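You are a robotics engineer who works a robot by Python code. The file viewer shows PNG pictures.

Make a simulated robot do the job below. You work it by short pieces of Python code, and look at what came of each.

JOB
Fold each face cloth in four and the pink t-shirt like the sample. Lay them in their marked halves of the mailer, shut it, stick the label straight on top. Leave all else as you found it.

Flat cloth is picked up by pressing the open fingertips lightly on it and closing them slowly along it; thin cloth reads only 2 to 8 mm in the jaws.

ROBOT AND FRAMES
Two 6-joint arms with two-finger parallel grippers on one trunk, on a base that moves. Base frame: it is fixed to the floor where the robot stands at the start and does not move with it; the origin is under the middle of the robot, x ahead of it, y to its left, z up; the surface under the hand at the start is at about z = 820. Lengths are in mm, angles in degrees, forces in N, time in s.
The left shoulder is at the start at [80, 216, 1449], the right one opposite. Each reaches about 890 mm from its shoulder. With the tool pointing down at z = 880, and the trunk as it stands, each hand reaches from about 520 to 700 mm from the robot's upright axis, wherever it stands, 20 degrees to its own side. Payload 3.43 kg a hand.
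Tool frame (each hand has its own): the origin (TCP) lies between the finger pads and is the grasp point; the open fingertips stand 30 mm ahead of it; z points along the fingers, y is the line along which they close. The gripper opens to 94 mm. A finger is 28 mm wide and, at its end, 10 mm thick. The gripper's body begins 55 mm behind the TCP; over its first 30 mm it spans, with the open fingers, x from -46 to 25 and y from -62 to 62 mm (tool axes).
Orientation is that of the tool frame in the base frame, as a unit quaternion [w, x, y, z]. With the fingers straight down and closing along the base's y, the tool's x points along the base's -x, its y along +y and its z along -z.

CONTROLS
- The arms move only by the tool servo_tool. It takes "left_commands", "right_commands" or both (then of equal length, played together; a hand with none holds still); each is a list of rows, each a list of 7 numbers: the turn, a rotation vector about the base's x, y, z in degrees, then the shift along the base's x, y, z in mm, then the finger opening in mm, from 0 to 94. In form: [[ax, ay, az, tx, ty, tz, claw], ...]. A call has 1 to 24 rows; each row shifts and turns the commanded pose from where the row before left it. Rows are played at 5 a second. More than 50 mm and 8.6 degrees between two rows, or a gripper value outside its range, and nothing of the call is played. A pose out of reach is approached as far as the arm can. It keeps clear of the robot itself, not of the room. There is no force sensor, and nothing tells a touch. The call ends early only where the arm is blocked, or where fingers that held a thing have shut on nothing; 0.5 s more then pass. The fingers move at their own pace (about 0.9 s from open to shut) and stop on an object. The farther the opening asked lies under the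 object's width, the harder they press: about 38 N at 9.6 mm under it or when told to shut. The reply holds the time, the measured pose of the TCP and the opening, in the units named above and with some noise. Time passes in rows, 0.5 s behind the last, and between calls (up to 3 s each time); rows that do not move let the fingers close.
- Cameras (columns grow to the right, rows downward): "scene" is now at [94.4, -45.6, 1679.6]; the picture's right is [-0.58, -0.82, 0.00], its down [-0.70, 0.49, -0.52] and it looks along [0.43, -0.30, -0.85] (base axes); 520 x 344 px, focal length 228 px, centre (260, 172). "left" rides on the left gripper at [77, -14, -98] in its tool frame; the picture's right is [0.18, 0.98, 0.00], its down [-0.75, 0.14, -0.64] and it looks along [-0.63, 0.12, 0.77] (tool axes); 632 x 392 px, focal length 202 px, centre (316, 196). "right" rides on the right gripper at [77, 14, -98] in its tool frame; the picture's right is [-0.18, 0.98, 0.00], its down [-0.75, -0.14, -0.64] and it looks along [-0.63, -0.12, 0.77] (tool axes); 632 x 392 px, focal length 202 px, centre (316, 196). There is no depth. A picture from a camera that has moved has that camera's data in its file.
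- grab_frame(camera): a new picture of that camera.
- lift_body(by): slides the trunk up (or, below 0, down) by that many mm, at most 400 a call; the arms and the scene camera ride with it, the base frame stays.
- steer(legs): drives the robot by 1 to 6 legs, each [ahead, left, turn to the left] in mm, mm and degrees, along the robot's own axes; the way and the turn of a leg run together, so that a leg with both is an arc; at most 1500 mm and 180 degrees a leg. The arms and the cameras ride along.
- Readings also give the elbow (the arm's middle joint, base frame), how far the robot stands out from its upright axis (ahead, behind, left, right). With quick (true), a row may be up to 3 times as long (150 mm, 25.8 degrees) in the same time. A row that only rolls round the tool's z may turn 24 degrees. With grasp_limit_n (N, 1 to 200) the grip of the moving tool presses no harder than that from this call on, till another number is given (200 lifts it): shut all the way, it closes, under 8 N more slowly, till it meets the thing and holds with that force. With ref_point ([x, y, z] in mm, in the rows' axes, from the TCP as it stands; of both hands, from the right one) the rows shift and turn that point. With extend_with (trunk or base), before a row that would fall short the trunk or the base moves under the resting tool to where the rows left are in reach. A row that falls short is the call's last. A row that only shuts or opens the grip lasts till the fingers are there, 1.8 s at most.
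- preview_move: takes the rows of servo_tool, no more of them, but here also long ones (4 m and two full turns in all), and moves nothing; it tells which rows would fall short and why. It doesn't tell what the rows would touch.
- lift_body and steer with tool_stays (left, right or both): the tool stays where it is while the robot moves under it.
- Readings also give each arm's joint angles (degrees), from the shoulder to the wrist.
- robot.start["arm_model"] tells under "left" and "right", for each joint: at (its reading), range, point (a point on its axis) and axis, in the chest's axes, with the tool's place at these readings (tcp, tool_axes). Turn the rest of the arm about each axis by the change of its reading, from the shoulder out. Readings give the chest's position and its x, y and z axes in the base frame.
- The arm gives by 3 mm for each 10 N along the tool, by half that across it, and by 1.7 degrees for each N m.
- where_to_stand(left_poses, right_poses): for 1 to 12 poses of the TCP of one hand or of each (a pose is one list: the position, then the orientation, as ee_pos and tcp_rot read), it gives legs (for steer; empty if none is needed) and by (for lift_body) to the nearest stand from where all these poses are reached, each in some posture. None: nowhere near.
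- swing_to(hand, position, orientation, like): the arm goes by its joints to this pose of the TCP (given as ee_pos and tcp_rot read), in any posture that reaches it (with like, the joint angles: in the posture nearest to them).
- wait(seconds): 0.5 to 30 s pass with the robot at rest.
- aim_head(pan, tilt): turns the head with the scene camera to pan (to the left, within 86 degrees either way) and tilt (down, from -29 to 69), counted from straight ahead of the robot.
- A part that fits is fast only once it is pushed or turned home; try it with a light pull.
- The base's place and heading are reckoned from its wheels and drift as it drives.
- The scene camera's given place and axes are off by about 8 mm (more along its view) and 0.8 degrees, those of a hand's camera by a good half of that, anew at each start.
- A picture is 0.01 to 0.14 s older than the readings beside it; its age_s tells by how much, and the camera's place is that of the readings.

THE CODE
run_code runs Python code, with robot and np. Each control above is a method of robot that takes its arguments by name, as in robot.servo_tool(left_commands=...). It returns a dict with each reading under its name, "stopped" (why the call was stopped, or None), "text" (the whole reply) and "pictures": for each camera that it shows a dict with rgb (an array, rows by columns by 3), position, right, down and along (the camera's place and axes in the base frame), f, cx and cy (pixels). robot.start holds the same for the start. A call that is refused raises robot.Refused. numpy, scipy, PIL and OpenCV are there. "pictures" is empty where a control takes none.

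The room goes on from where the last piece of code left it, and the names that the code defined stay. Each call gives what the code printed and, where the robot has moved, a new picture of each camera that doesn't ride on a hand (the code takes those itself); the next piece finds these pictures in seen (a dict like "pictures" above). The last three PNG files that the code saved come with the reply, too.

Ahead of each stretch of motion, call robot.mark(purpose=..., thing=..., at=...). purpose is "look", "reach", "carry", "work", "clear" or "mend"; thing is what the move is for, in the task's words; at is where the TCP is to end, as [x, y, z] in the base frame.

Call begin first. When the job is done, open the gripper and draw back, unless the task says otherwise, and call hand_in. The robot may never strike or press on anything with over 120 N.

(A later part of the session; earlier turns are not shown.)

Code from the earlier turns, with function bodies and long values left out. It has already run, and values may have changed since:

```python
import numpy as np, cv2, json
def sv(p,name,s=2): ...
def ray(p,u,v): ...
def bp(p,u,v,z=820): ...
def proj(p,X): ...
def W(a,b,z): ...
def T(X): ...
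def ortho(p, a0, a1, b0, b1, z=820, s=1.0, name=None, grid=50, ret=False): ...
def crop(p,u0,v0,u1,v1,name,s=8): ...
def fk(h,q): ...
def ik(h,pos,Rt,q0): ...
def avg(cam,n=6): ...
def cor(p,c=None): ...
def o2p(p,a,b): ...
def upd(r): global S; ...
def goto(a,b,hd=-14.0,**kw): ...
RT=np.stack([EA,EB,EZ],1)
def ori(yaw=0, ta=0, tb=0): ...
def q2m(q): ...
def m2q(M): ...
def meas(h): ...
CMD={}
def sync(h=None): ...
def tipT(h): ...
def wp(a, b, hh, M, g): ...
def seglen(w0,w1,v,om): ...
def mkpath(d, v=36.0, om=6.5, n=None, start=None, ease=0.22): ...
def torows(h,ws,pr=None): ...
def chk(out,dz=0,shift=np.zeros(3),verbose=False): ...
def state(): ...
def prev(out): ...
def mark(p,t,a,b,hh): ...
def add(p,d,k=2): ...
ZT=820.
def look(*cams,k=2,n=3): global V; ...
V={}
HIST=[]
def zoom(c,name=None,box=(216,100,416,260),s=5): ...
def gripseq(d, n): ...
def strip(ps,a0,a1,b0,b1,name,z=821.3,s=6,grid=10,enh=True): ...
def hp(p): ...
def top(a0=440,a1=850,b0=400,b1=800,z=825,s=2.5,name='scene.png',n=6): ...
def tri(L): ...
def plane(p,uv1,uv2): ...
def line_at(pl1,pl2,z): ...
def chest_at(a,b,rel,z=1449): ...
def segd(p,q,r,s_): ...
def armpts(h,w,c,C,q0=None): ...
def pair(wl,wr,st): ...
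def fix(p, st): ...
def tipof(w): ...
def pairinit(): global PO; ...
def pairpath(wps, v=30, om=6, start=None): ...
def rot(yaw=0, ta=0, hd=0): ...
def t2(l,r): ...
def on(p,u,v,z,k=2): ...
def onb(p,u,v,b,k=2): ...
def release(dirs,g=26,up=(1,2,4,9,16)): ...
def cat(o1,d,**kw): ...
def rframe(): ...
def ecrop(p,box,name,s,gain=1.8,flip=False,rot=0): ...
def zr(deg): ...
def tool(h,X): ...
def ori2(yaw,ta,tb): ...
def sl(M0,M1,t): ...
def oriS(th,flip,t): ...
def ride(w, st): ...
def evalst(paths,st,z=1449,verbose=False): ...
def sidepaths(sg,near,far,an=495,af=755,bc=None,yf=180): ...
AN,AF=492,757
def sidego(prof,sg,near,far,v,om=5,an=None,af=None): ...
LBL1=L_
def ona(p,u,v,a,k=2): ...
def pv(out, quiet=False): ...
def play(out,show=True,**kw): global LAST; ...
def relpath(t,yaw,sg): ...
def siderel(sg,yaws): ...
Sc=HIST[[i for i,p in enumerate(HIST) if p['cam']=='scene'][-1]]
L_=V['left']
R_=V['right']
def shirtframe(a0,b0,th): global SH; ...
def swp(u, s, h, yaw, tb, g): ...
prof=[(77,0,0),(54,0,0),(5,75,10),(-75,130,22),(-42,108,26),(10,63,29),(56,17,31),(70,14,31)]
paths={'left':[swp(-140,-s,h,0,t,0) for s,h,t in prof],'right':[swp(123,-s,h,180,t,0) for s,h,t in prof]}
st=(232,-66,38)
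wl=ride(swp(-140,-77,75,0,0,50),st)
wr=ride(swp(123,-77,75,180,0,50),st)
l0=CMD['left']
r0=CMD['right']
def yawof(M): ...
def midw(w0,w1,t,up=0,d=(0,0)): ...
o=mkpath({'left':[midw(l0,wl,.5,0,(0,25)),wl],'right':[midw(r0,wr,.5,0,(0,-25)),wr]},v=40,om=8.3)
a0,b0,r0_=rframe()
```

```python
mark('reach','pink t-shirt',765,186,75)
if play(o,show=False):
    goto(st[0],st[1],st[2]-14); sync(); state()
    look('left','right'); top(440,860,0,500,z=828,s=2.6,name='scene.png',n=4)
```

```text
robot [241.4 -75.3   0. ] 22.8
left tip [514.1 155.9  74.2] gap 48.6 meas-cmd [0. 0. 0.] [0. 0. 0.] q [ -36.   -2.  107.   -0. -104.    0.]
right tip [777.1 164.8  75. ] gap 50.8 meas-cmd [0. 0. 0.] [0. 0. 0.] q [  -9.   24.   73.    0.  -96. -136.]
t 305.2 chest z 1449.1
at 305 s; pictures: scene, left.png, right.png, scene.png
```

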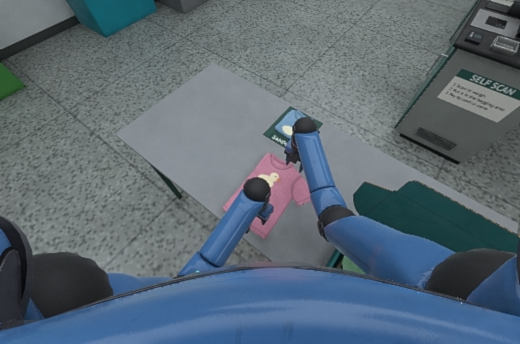

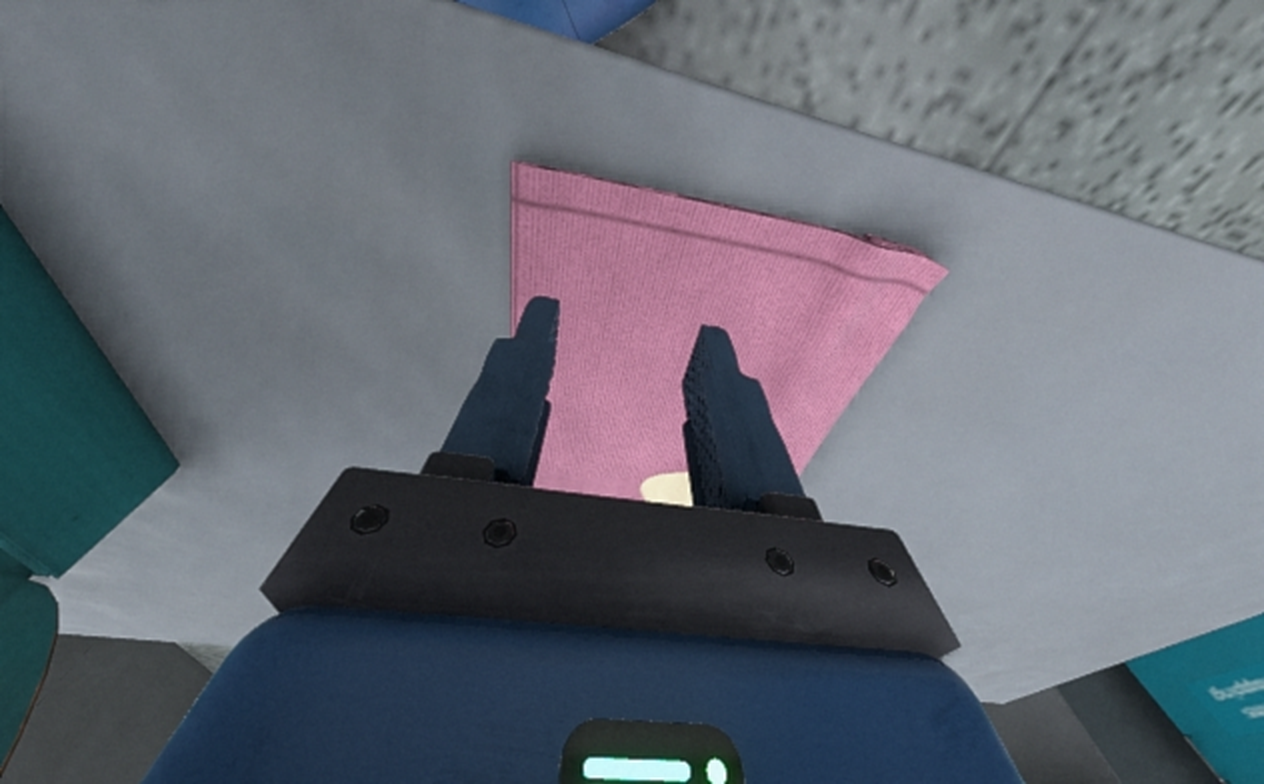

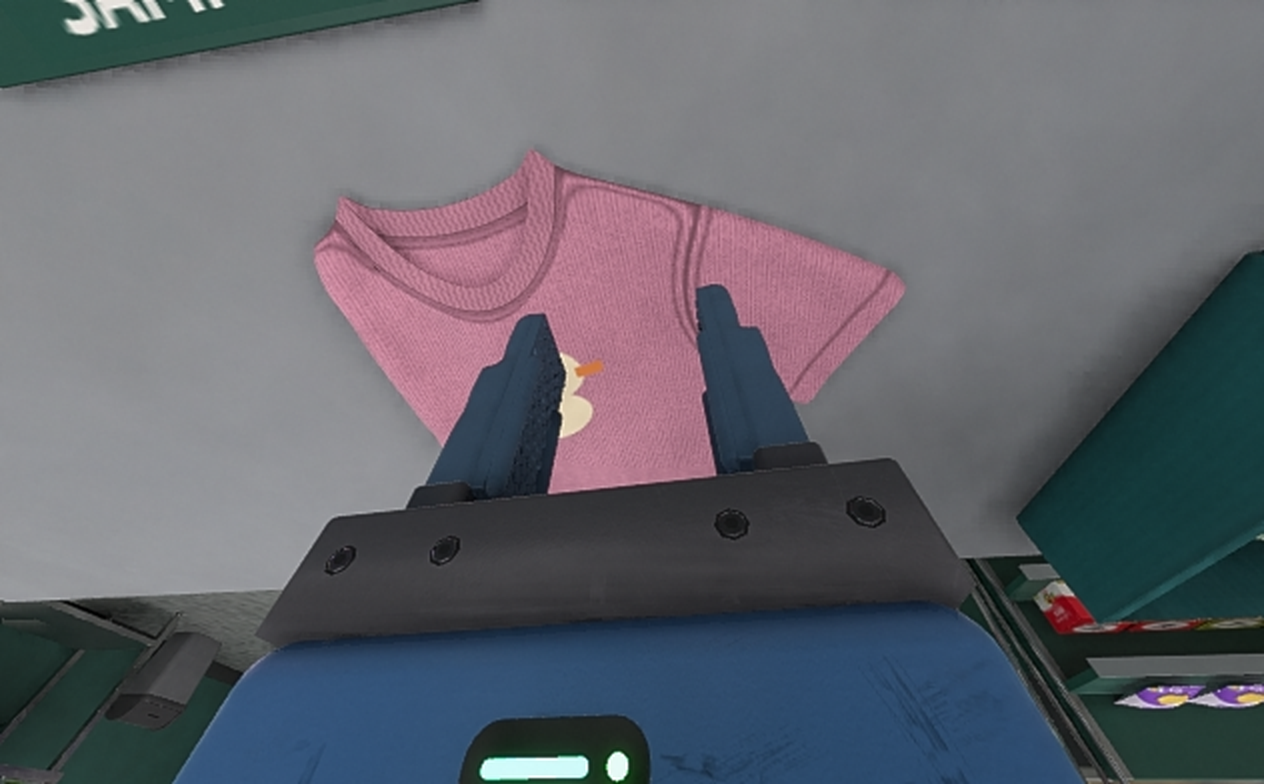

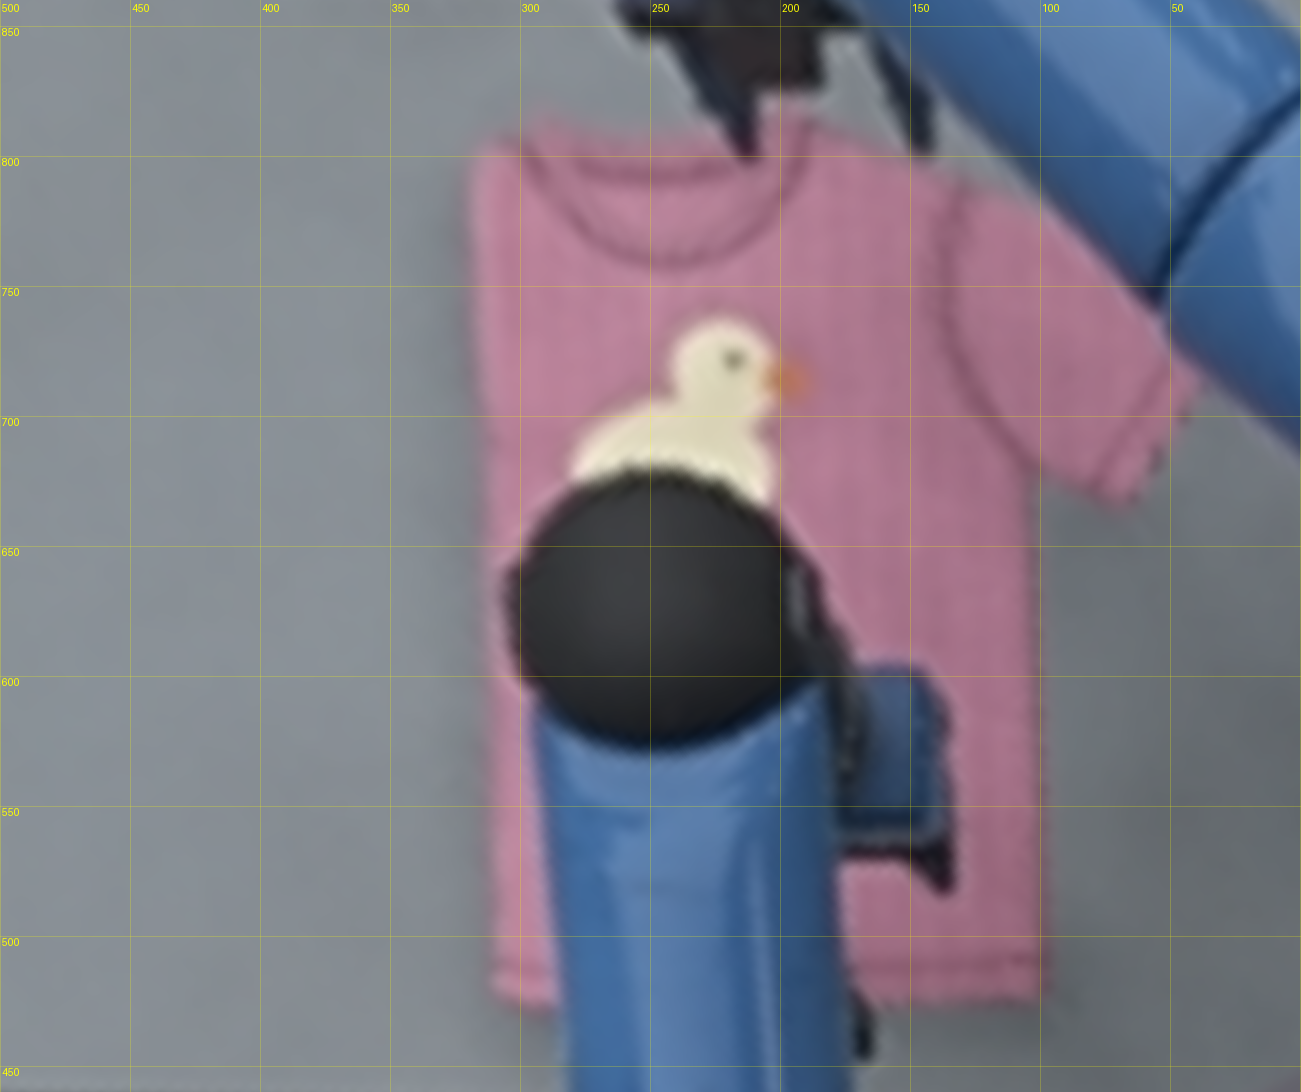

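```python
L_=V['left'];R_=V['right']
print('hem R',on(L_,513,161,825),'hem L',on(L_,948,270,830),'collar L',on(R_,341,198,832),'collar R',on(R_,533,150,828),'seam',on(R_,703,205,826),'sleeve',on(R_,906,288,826),'left shoulder',on(R_,314,255,832),'edge',on(L_,511,330,825))
print('table edge',on(L_,600,44,820),on(L_,1100,207,820),'box corner',on(L_,179,466,820),on(R_,1018,520,820))
```

```text
hem R [477.5  99.7 825. ] hem L [477.4 310.8 830. ] collar L [822.2 286.2 832. ] collar R [827.4 198.2 828. ] seam [795.3 129.1 826. ] sleeve [740.5  27.6 826. ] left shoulder [800.5 314.7 832. ] edge [561.6 101.8 825. ]
table edge [432. 129. 820.] [437.4 368.  820. ] box corner [ 737.5 -136.9  820. ] [ 495.6 -134.1  820. ]
at 305 s; pictures: none, as the robot has not moved
```

```python
shirtframe(650,237.3,1.8); UN,UF=-140,123
mark('reach','pink t-shirt',775,165,0)
o=mkpath({'left':[swp(UN,-77,22,0,0,50),swp(UN,-77,0.3,0,0,50)],'right':[swp(UF,-77,22,180,0,50),swp(UF,-77,0.3,180,0,50)]},v=[30,10])
if chk(o) and 'every row is in reach' in pv(o):
    play(o)
    mark('work','pink t-shirt',775,187,0)
    play(gripseq({'left':((-0.7,22,0),0),'right':((-0.7,22,0),0)},10))
    look('left','right'); top(440,860,0,500,z=828,s=2.6,name='scene.png',n=4)
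```

```text
left rows 5 err 0.0 [] min [ -35.   -3.   94.   -0. -101.    0.] max [-35.  -3. 104.   0. -91.   0.] step [0. 0. 5. 0. 5. 0.]
right rows 5 err 0.0 [] min [ -10.   24.   56.   -0.  -93. -135.] max [ -10.   25.   69.    0.  -82. -135.] step [0. 1. 6. 0. 5. 0.]
PV: every row is in reach
left tip [511.8 156.2   2.6] gap 48.6 meas-cmd [-0.9  0.3  2.3] [ 0.  -0.3  0. ] q [-35.  -3.  94.   0. -91.   0.]
right tip [774.8 165.3   3.1] gap 49.7 meas-cmd [-0.7  1.   2.8] [ 0.1 -0.2  0.1] q [ -10.   25.   57.    0.  -82. -135.]
t 306.8 chest z 1449.2
left tip [511.5 177.9   2.7] gap 3.2 meas-cmd [-0.5 -0.1  2.4] [ 0.1 -0.5 -0.3] q [-32.  -3.  94.   0. -91.  -4.]
right tip [774.6 186.3   3.2] gap 5.9 meas-cmd [-0.2 -0.   2.9] [ 0.1 -0.2 -0.1] q [ -12.   29.   51.   -0.  -80. -133.]
t 309.3 chest z 1449.1
at 310 s; pictures: scene, left.png, right.png, scene.png
```

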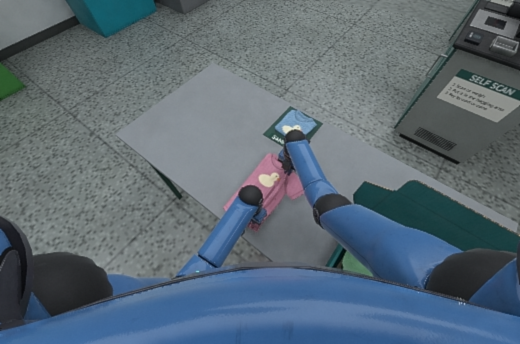

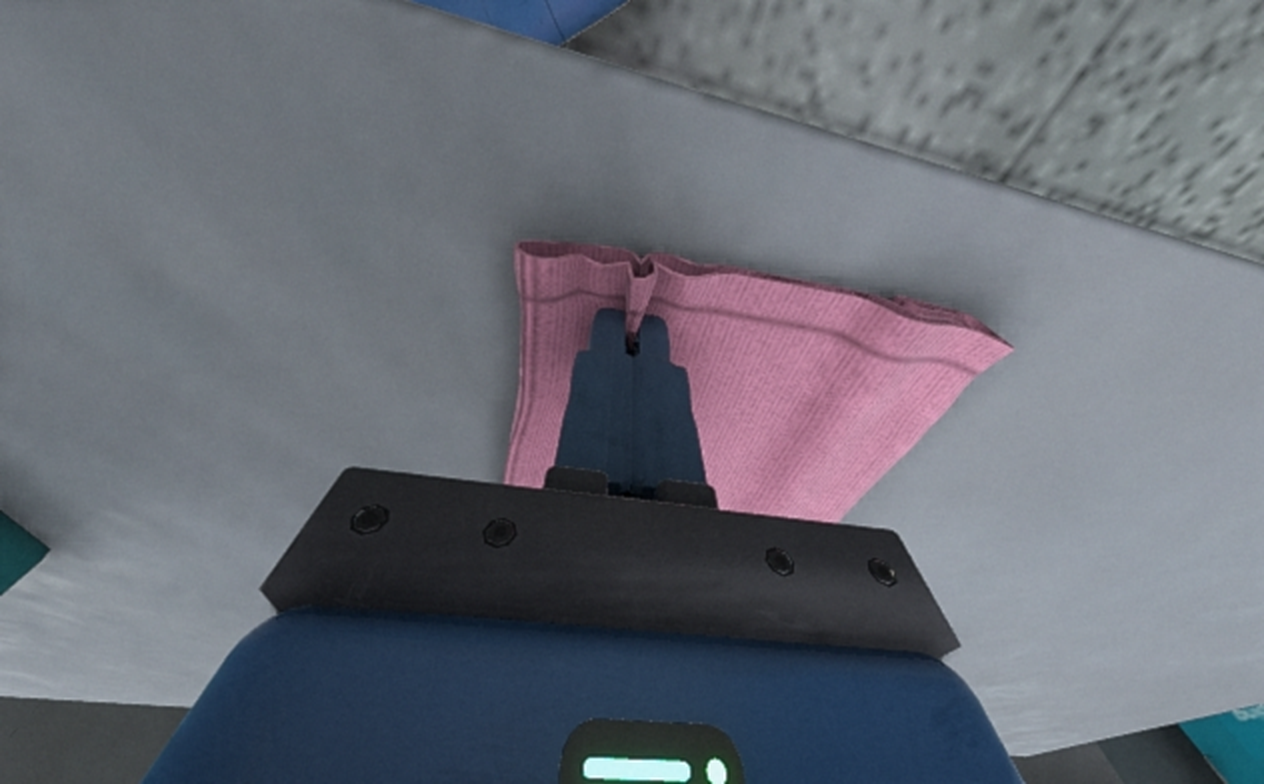

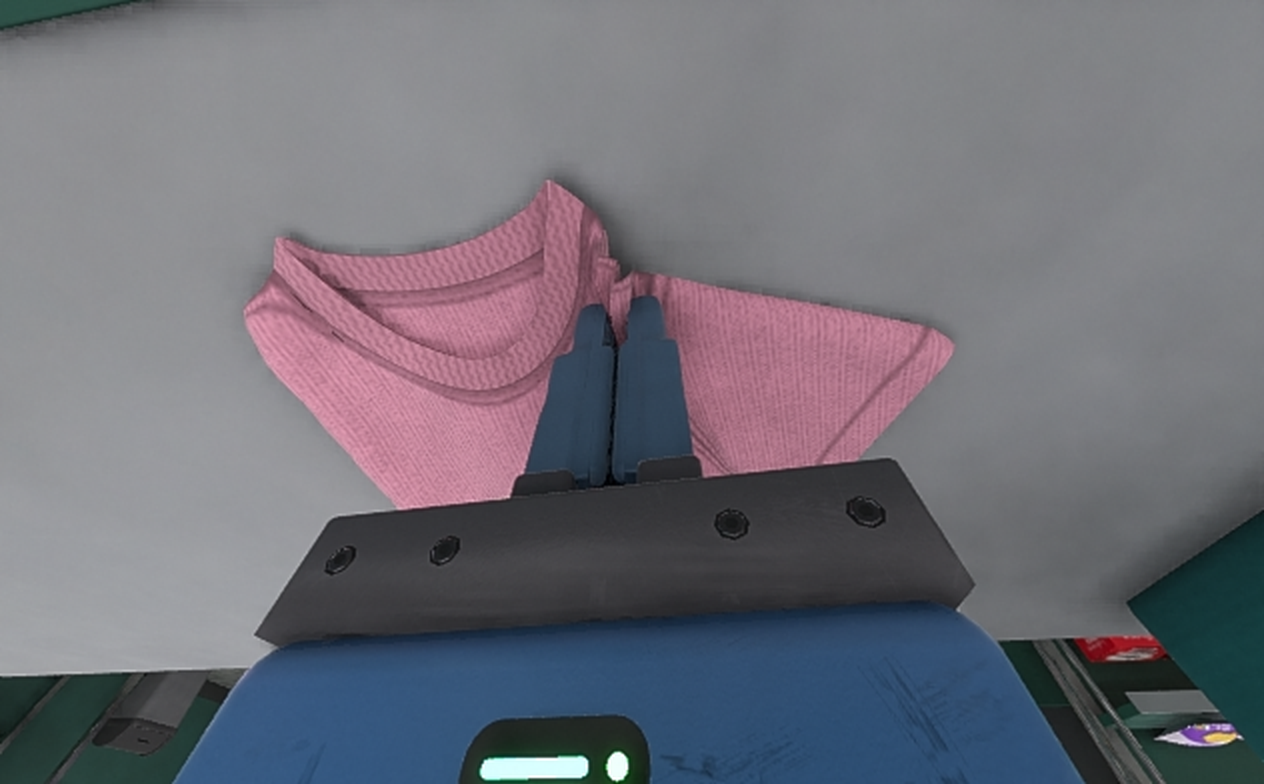

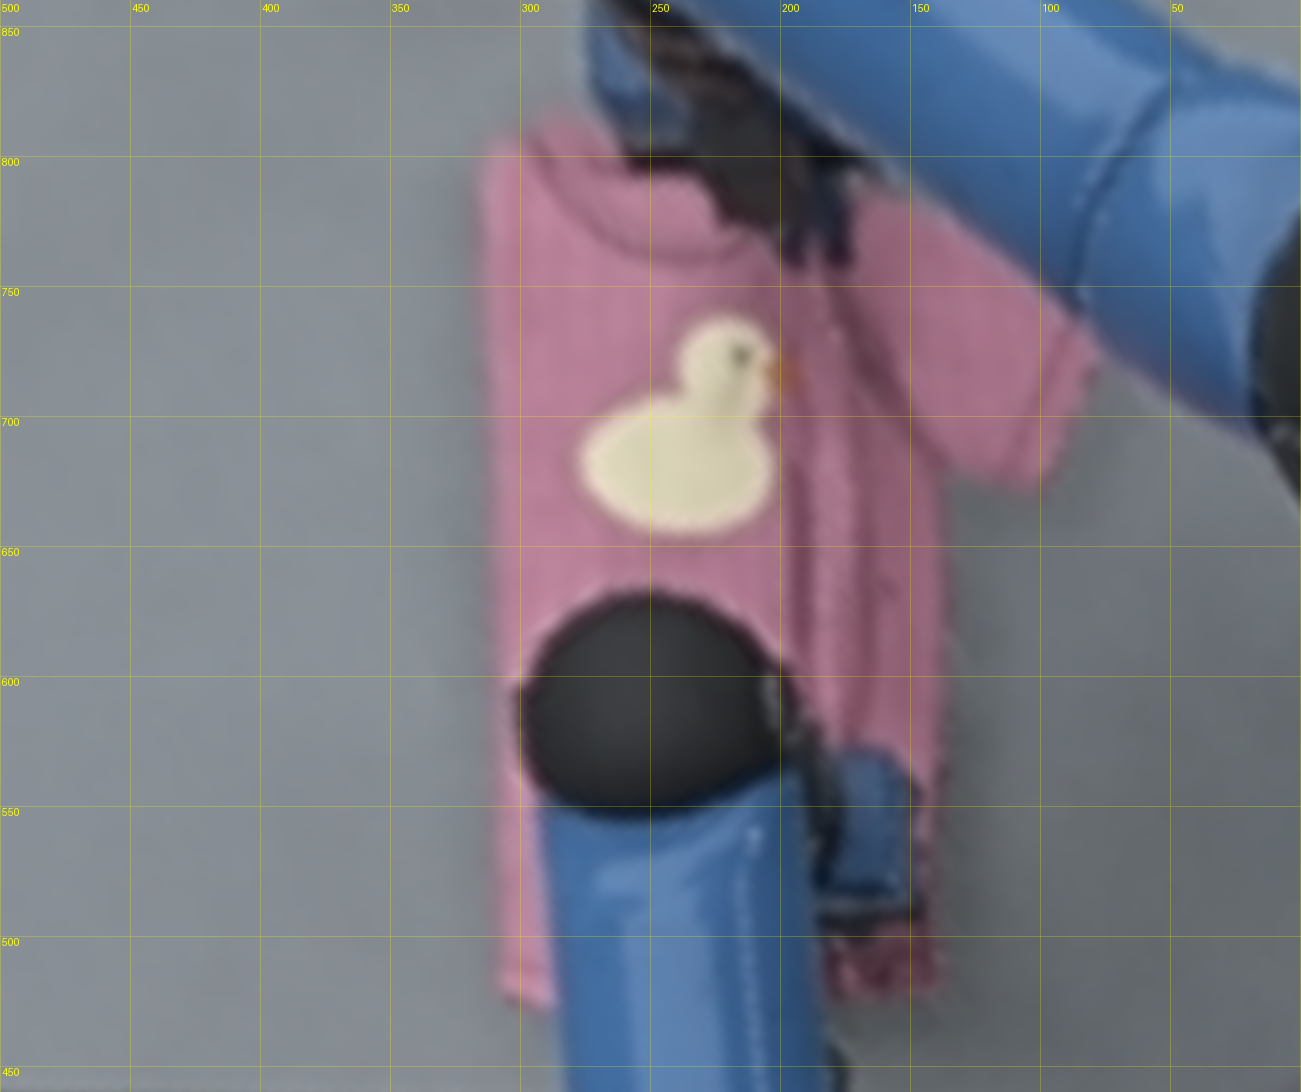

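```python
zoom('left',box=(250,110,370,190),s=10)
```

```text
at 310 s; pictures: left.png
```

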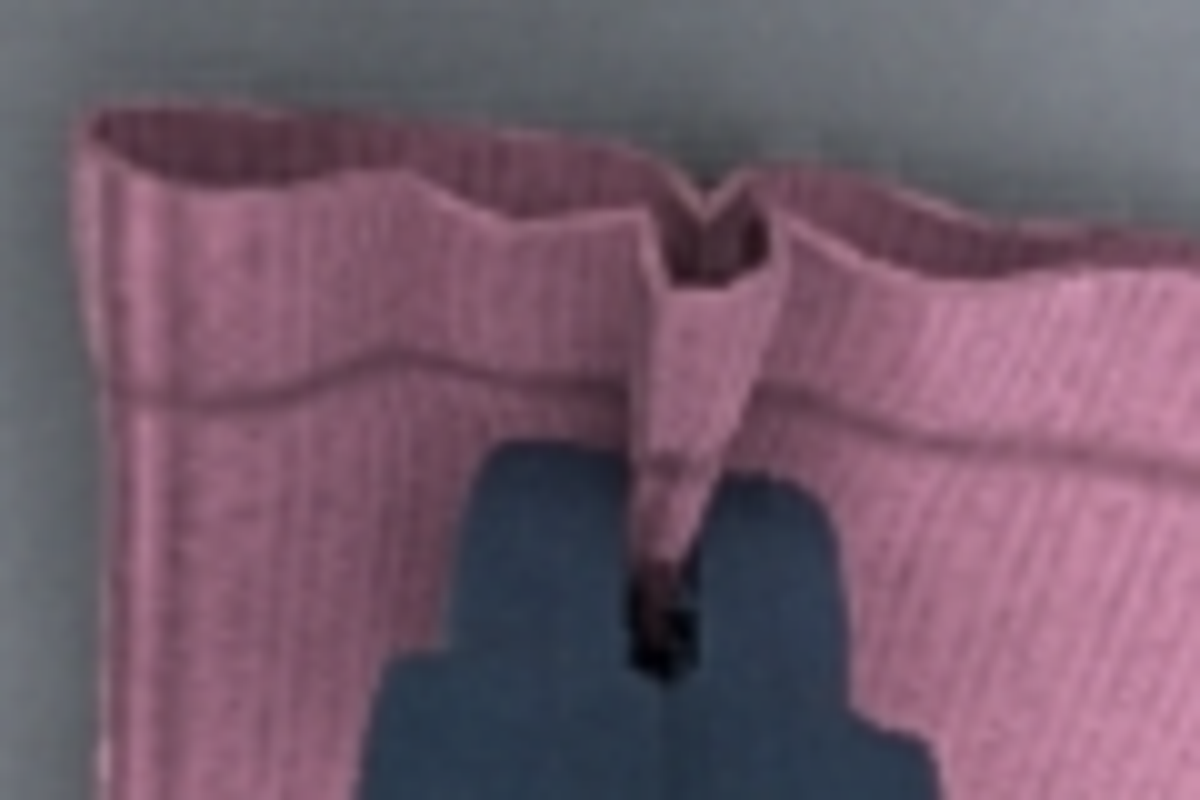

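```python
def rgo(prof,v,om=5):
    return mkpath({'left':[swp(UN,s,h,0,t,0) for s,h,t in prof],'right':[swp(UF,s,h,180,t,0) for s,h,t in prof]},v=v,om=om)
mark('work','pink t-shirt',770,307,132)
o=rgo([(-49,18,1),(-8,72,10),(38,116,18),(66,131,23)],v=[12,20,20,14])
if chk(o) and 'every row is in reach' in pv(o):
    play(o); look('left','right'); zoom('scene',box=(200,110,340,250),s=7)
```

```text
left rows 12 err 0.0 [] min [ -32.   -3.   94.  -24. -107.  -16.] max [-27.  -1. 112.  -0. -92.  -4.] step [1. 0. 3. 3. 2. 2.]
right rows 12 err 0.0 [] min [ -14.   27.   51.    0.  -86. -134.] max [ -11.   31.   68.   15.  -80. -131.] step [0. 1. 4. 2. 2. 1.]
PV: every row is in reach
left tip [507.8 300.1 131.8] gap 3.0 meas-cmd [-0.2  1.2  0.8] [-0.  -0.1  0.1] q [ -27.   -1.  112.  -24. -106.  -16.]
right tip [770.5 308.5 131.1] gap 5.7 meas-cmd [-0.4  1.3  0.1] [ 0.2 -0.  -0.1] q [ -14.   30.   68.   15.  -81. -131.]
t 312.8 chest z 1449.1
at 313 s; pictures: scene, left.png, right.png, scene.png
```

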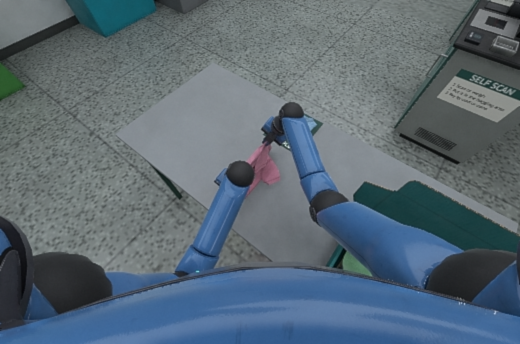

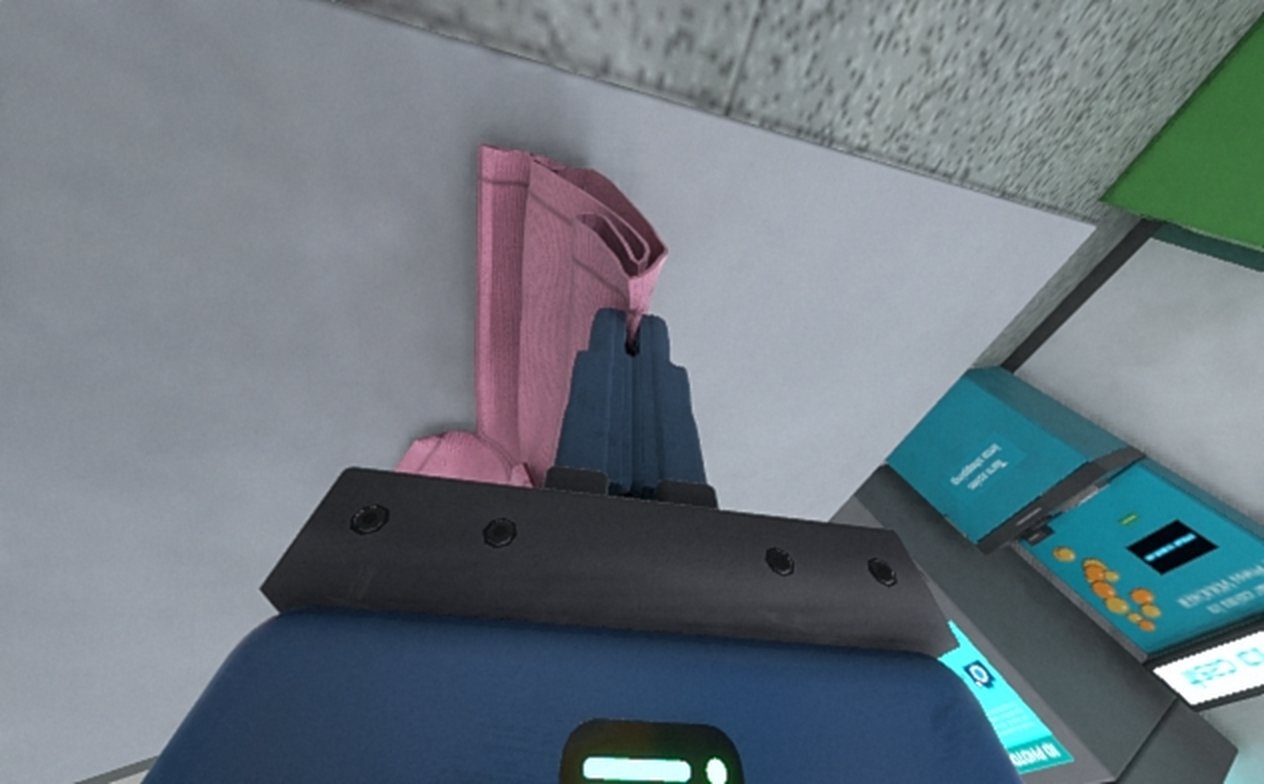

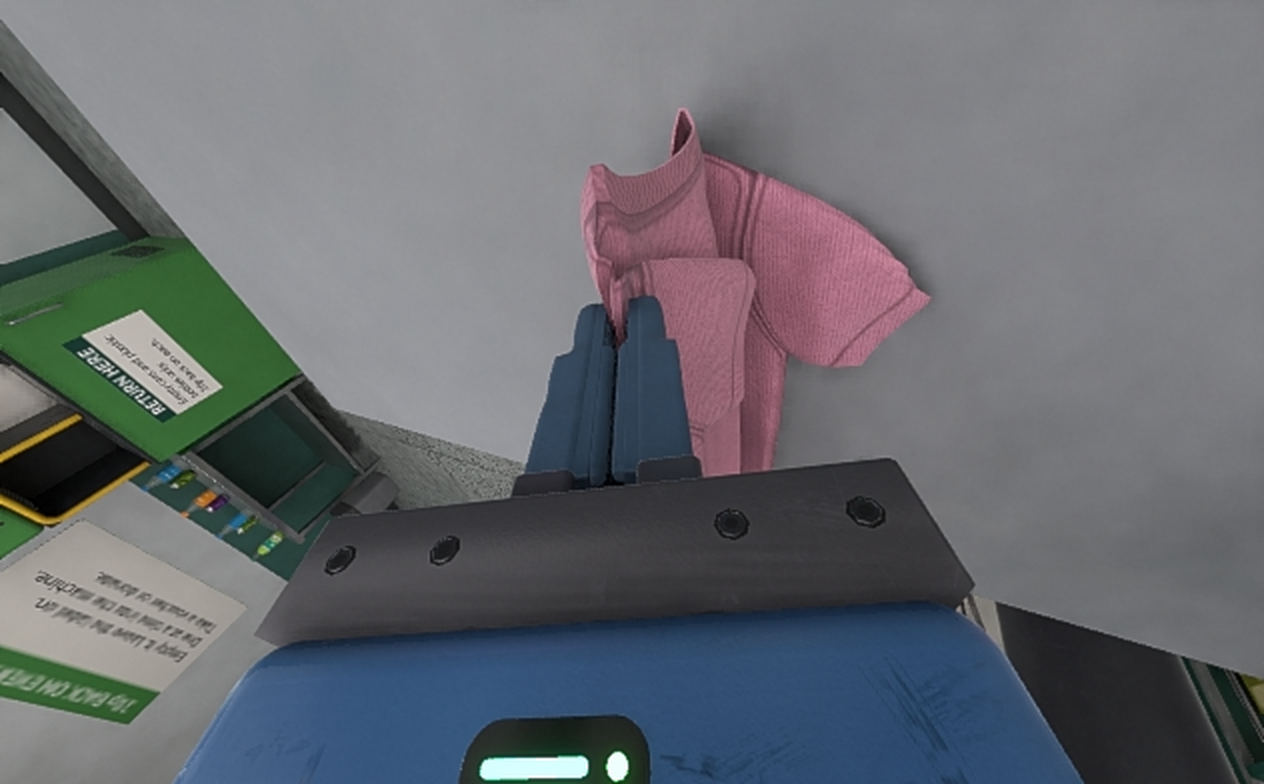

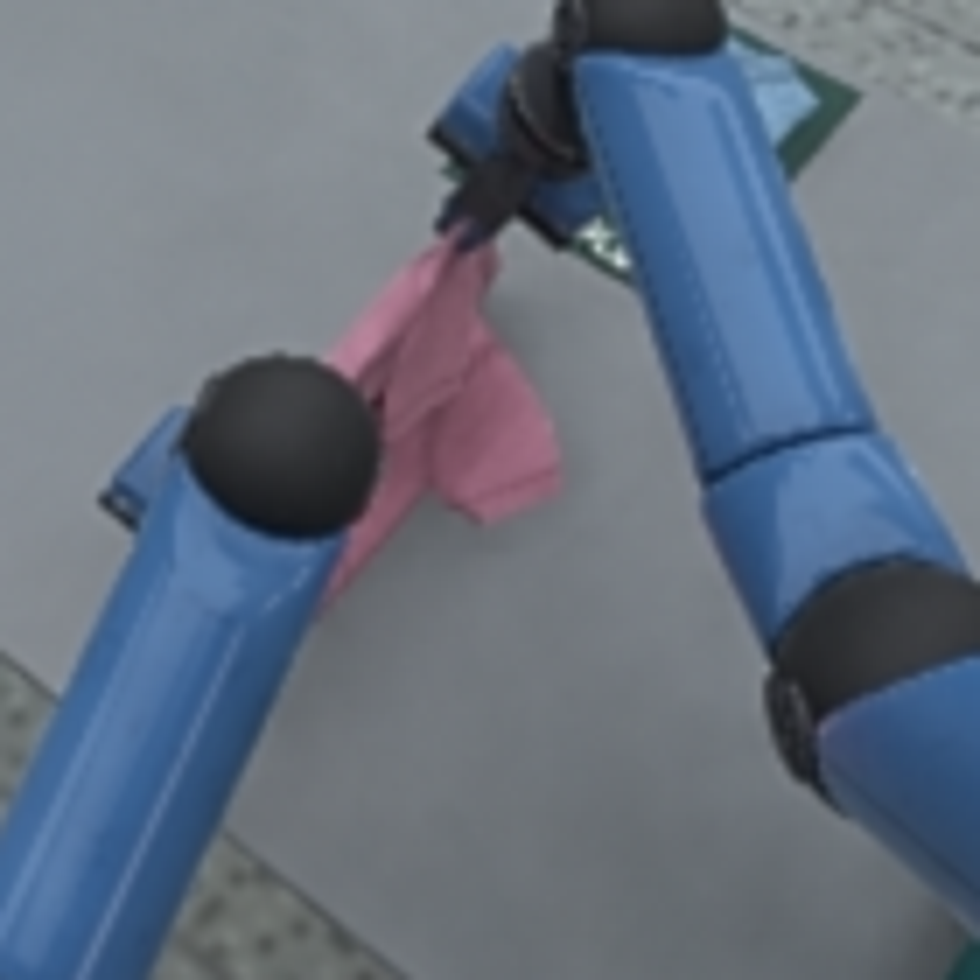

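```python
L_=V['left'];R_=V['right']
for a in (735,742,750): print(a,ona(R_,752,275,a),ona(R_,745,260,a))
print('first sleeve tip',on(R_,930,297,826),'low',on(R_,860,365,826),'flap',on(L_,481,145,826),on(L_,532,153,826),'armpit',on(R_,787,355,826))
```

```text
735 [735.  286.8  11.9] [735.  295.   -8.2]
742 [742.  284.3  26.2] [742.  292.    7.3]
750 [750.  281.4  42.5] [750.  288.5  25.1]
first sleeve tip [723.5 195.8 826. ] low [674.6 219.4 826. ] flap [473.7 266.9 826. ] [473.5 291.7 826. ] armpit [676.1 262.9 826. ]
at 313 s; pictures: none, as the robot has not moved
```

```python
mark('work','pink t-shirt',775,178,14)
o=rgo([(49,124,25),(30,113,27),(3,93,29),(-20,68,31),(-39,42,32),(-54,21,33),(-64,13,33)],v=[13,13,14,14,14,12,8])
if chk(o) and 'every row is in reach' in pv(o):
    play(o); look('left','right'); top(440,860,0,500,z=832,s=2.6,name='scene.png',n=4)
```

```text
left rows 17 err 0.0 [] min [ -54.   -2.   85.  -32. -106.  -15.] max [-28.   1. 112. -24. -97.  18.] step [2. 1. 2. 1. 1. 2.]
right rows 17 err 0.0 [] min [ -13.   12.   69.   16.  -81. -154.] max [   1.   30.   77.   30.  -67. -132.] step [1. 2. 2. 1. 1. 2.]
PV: every row is in reach
left tip [511.9 169.9  13. ] gap 3.0 meas-cmd [-0.3  1.   0. ] [-0.2 -0.2 -0.2] q [-54.   1.  86. -31. -97.  18.]
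right tip [774.4 178.2  13. ] gap 5.7 meas-cmd [-0.6  1.1  0. ] [-0.1 -0.2 -0.1] q [   1.   12.   71.   29.  -66. -154.]
t 317.3 chest z 1449.1
at 317 s; pictures: scene, left.png, right.png, scene.png
```

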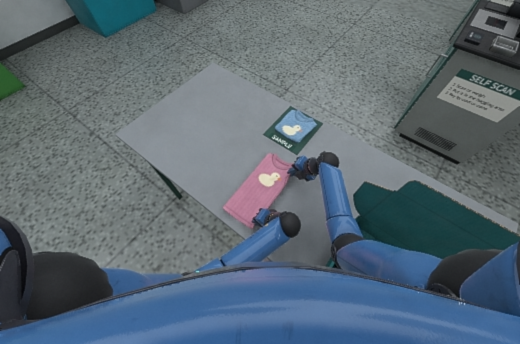

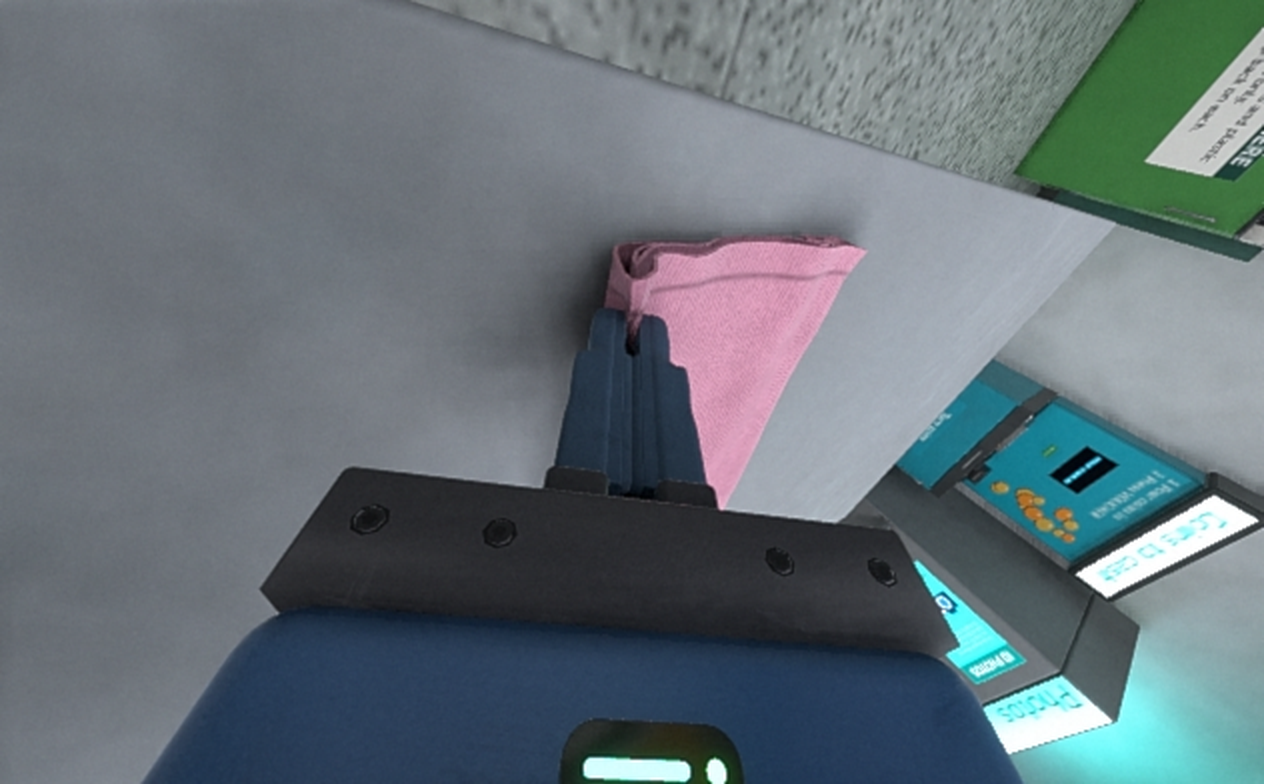

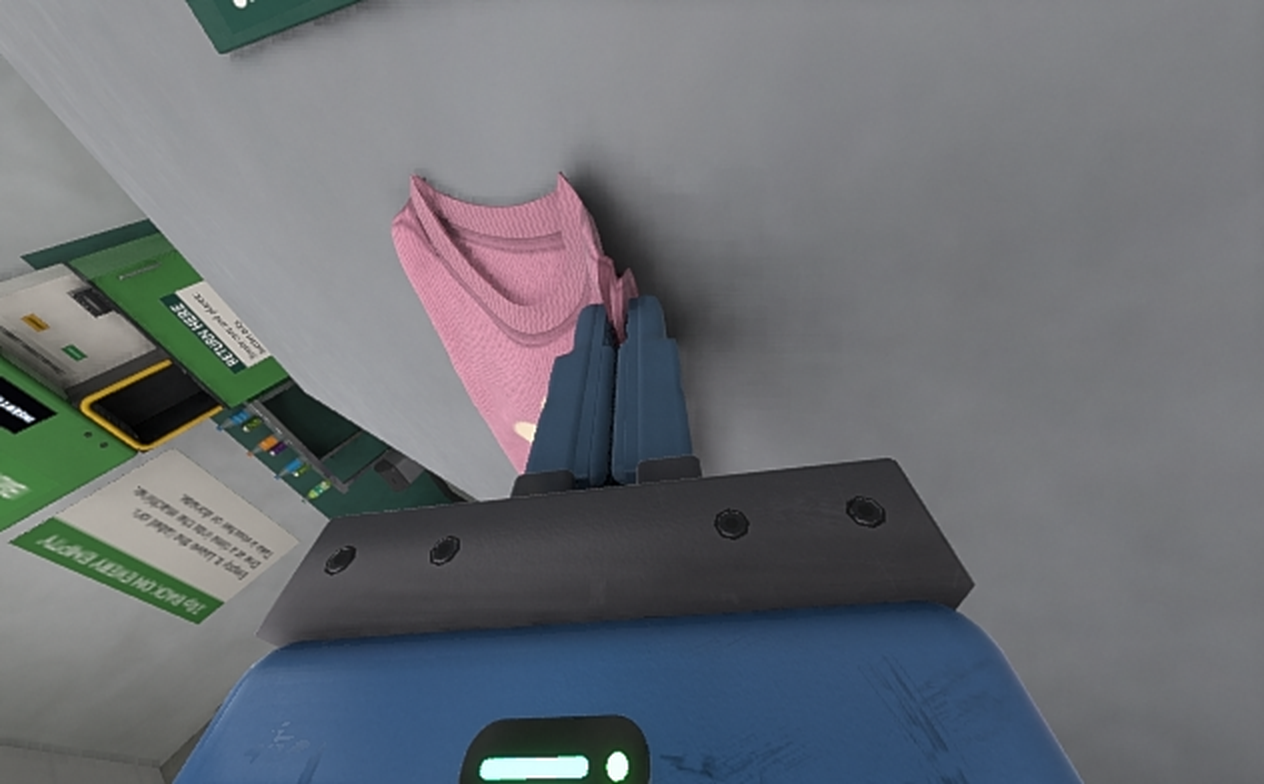

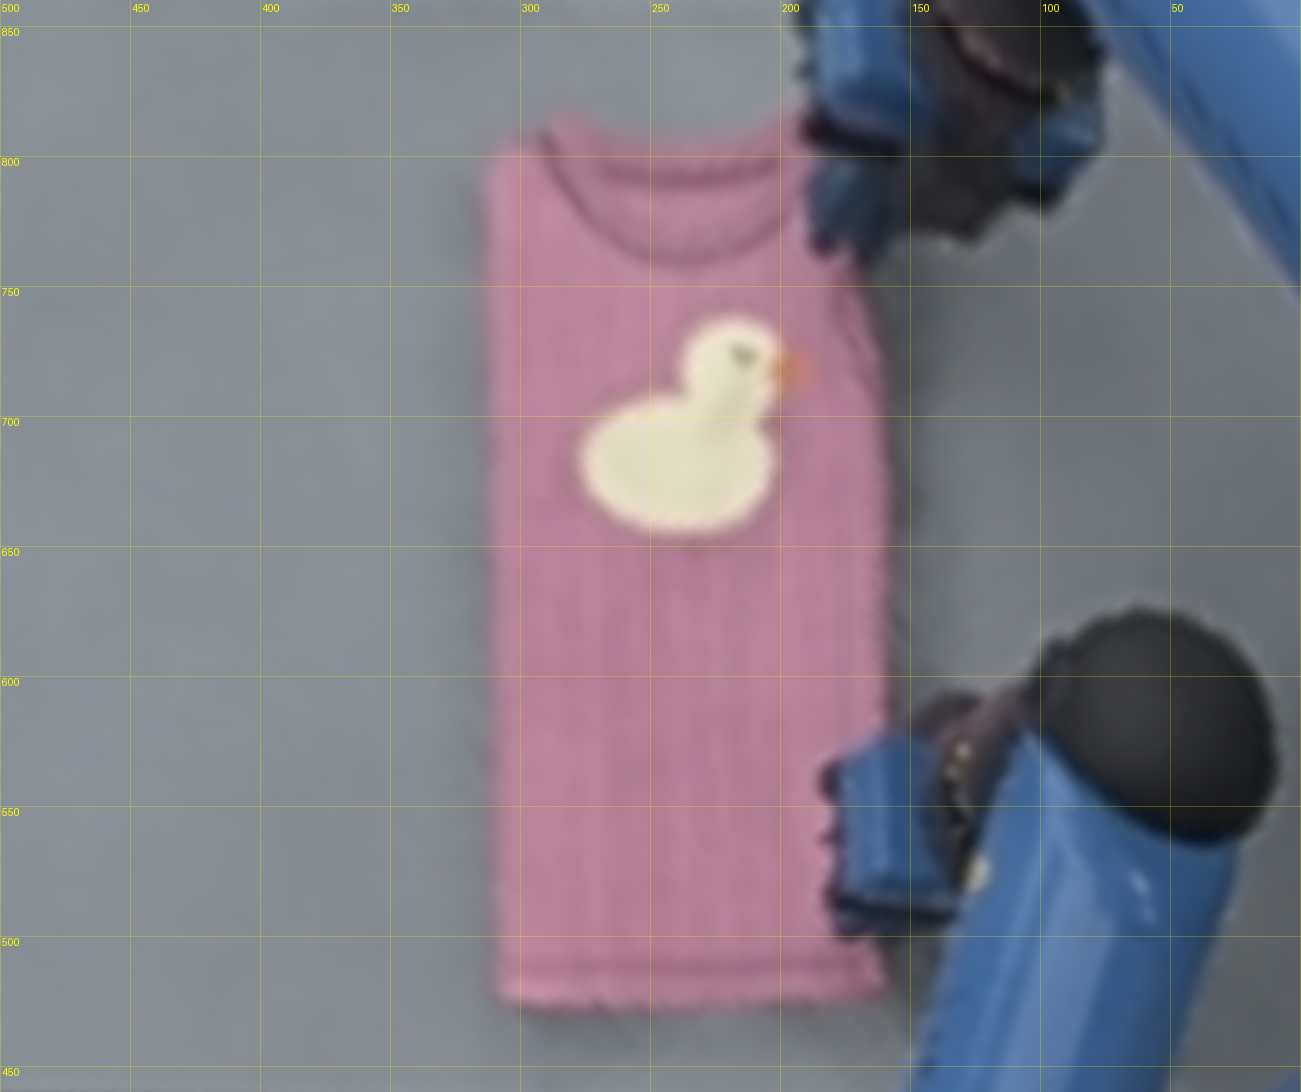

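```python
def siderel(sg,yaws,t0=35):
    o={}
    for h,yaw in yaws.items():
        t=T(tipof(CMD[h]))-[0,0,ZT]
        o[h]=[wp(t[0],t[1]+sg*db,t[2]+dh,ori2(yaw,0,-sg*tt*t0/35),g) for db,dh,tt,g in [(0.6,1.2,34.3,10),(1.5,2.6,33.5,18),(3,4.5,32.5,25),(6,7.5,31,28),(11,13,28.5,30),(17,25,24,33),(21,45,17,37),(22,68,9.5,41),(21,84,2,45)]]
    return o
mark('clear','pink t-shirt',775,157,95)
o=siderel(-1,{'left':1.8,'right':181.8},33)
if 'every row is in reach' in pv(o):
    play(o); look('left','right'); top(440,860,0,500,z=832,s=2.6,name='scene.png',n=4)
```

```text
PV: every row is in reach
left tip [511.6 148.6  97.8] gap 44.6 meas-cmd [-0.7  0.6  0.8] [ 0.1 -0.3 -0.2] q [ -38.   -2.  111.   -2. -108.    2.]
right tip [774.9 156.8  97.7] gap 44.8 meas-cmd [-0.1  0.7  0.7] [-0.1 -0.1 -0.1] q [  -9.   22.   80.    1. -100. -136.]
t 319.6 chest z 1449.1
at 320 s; pictures: scene, left.png, right.png, scene.png
```

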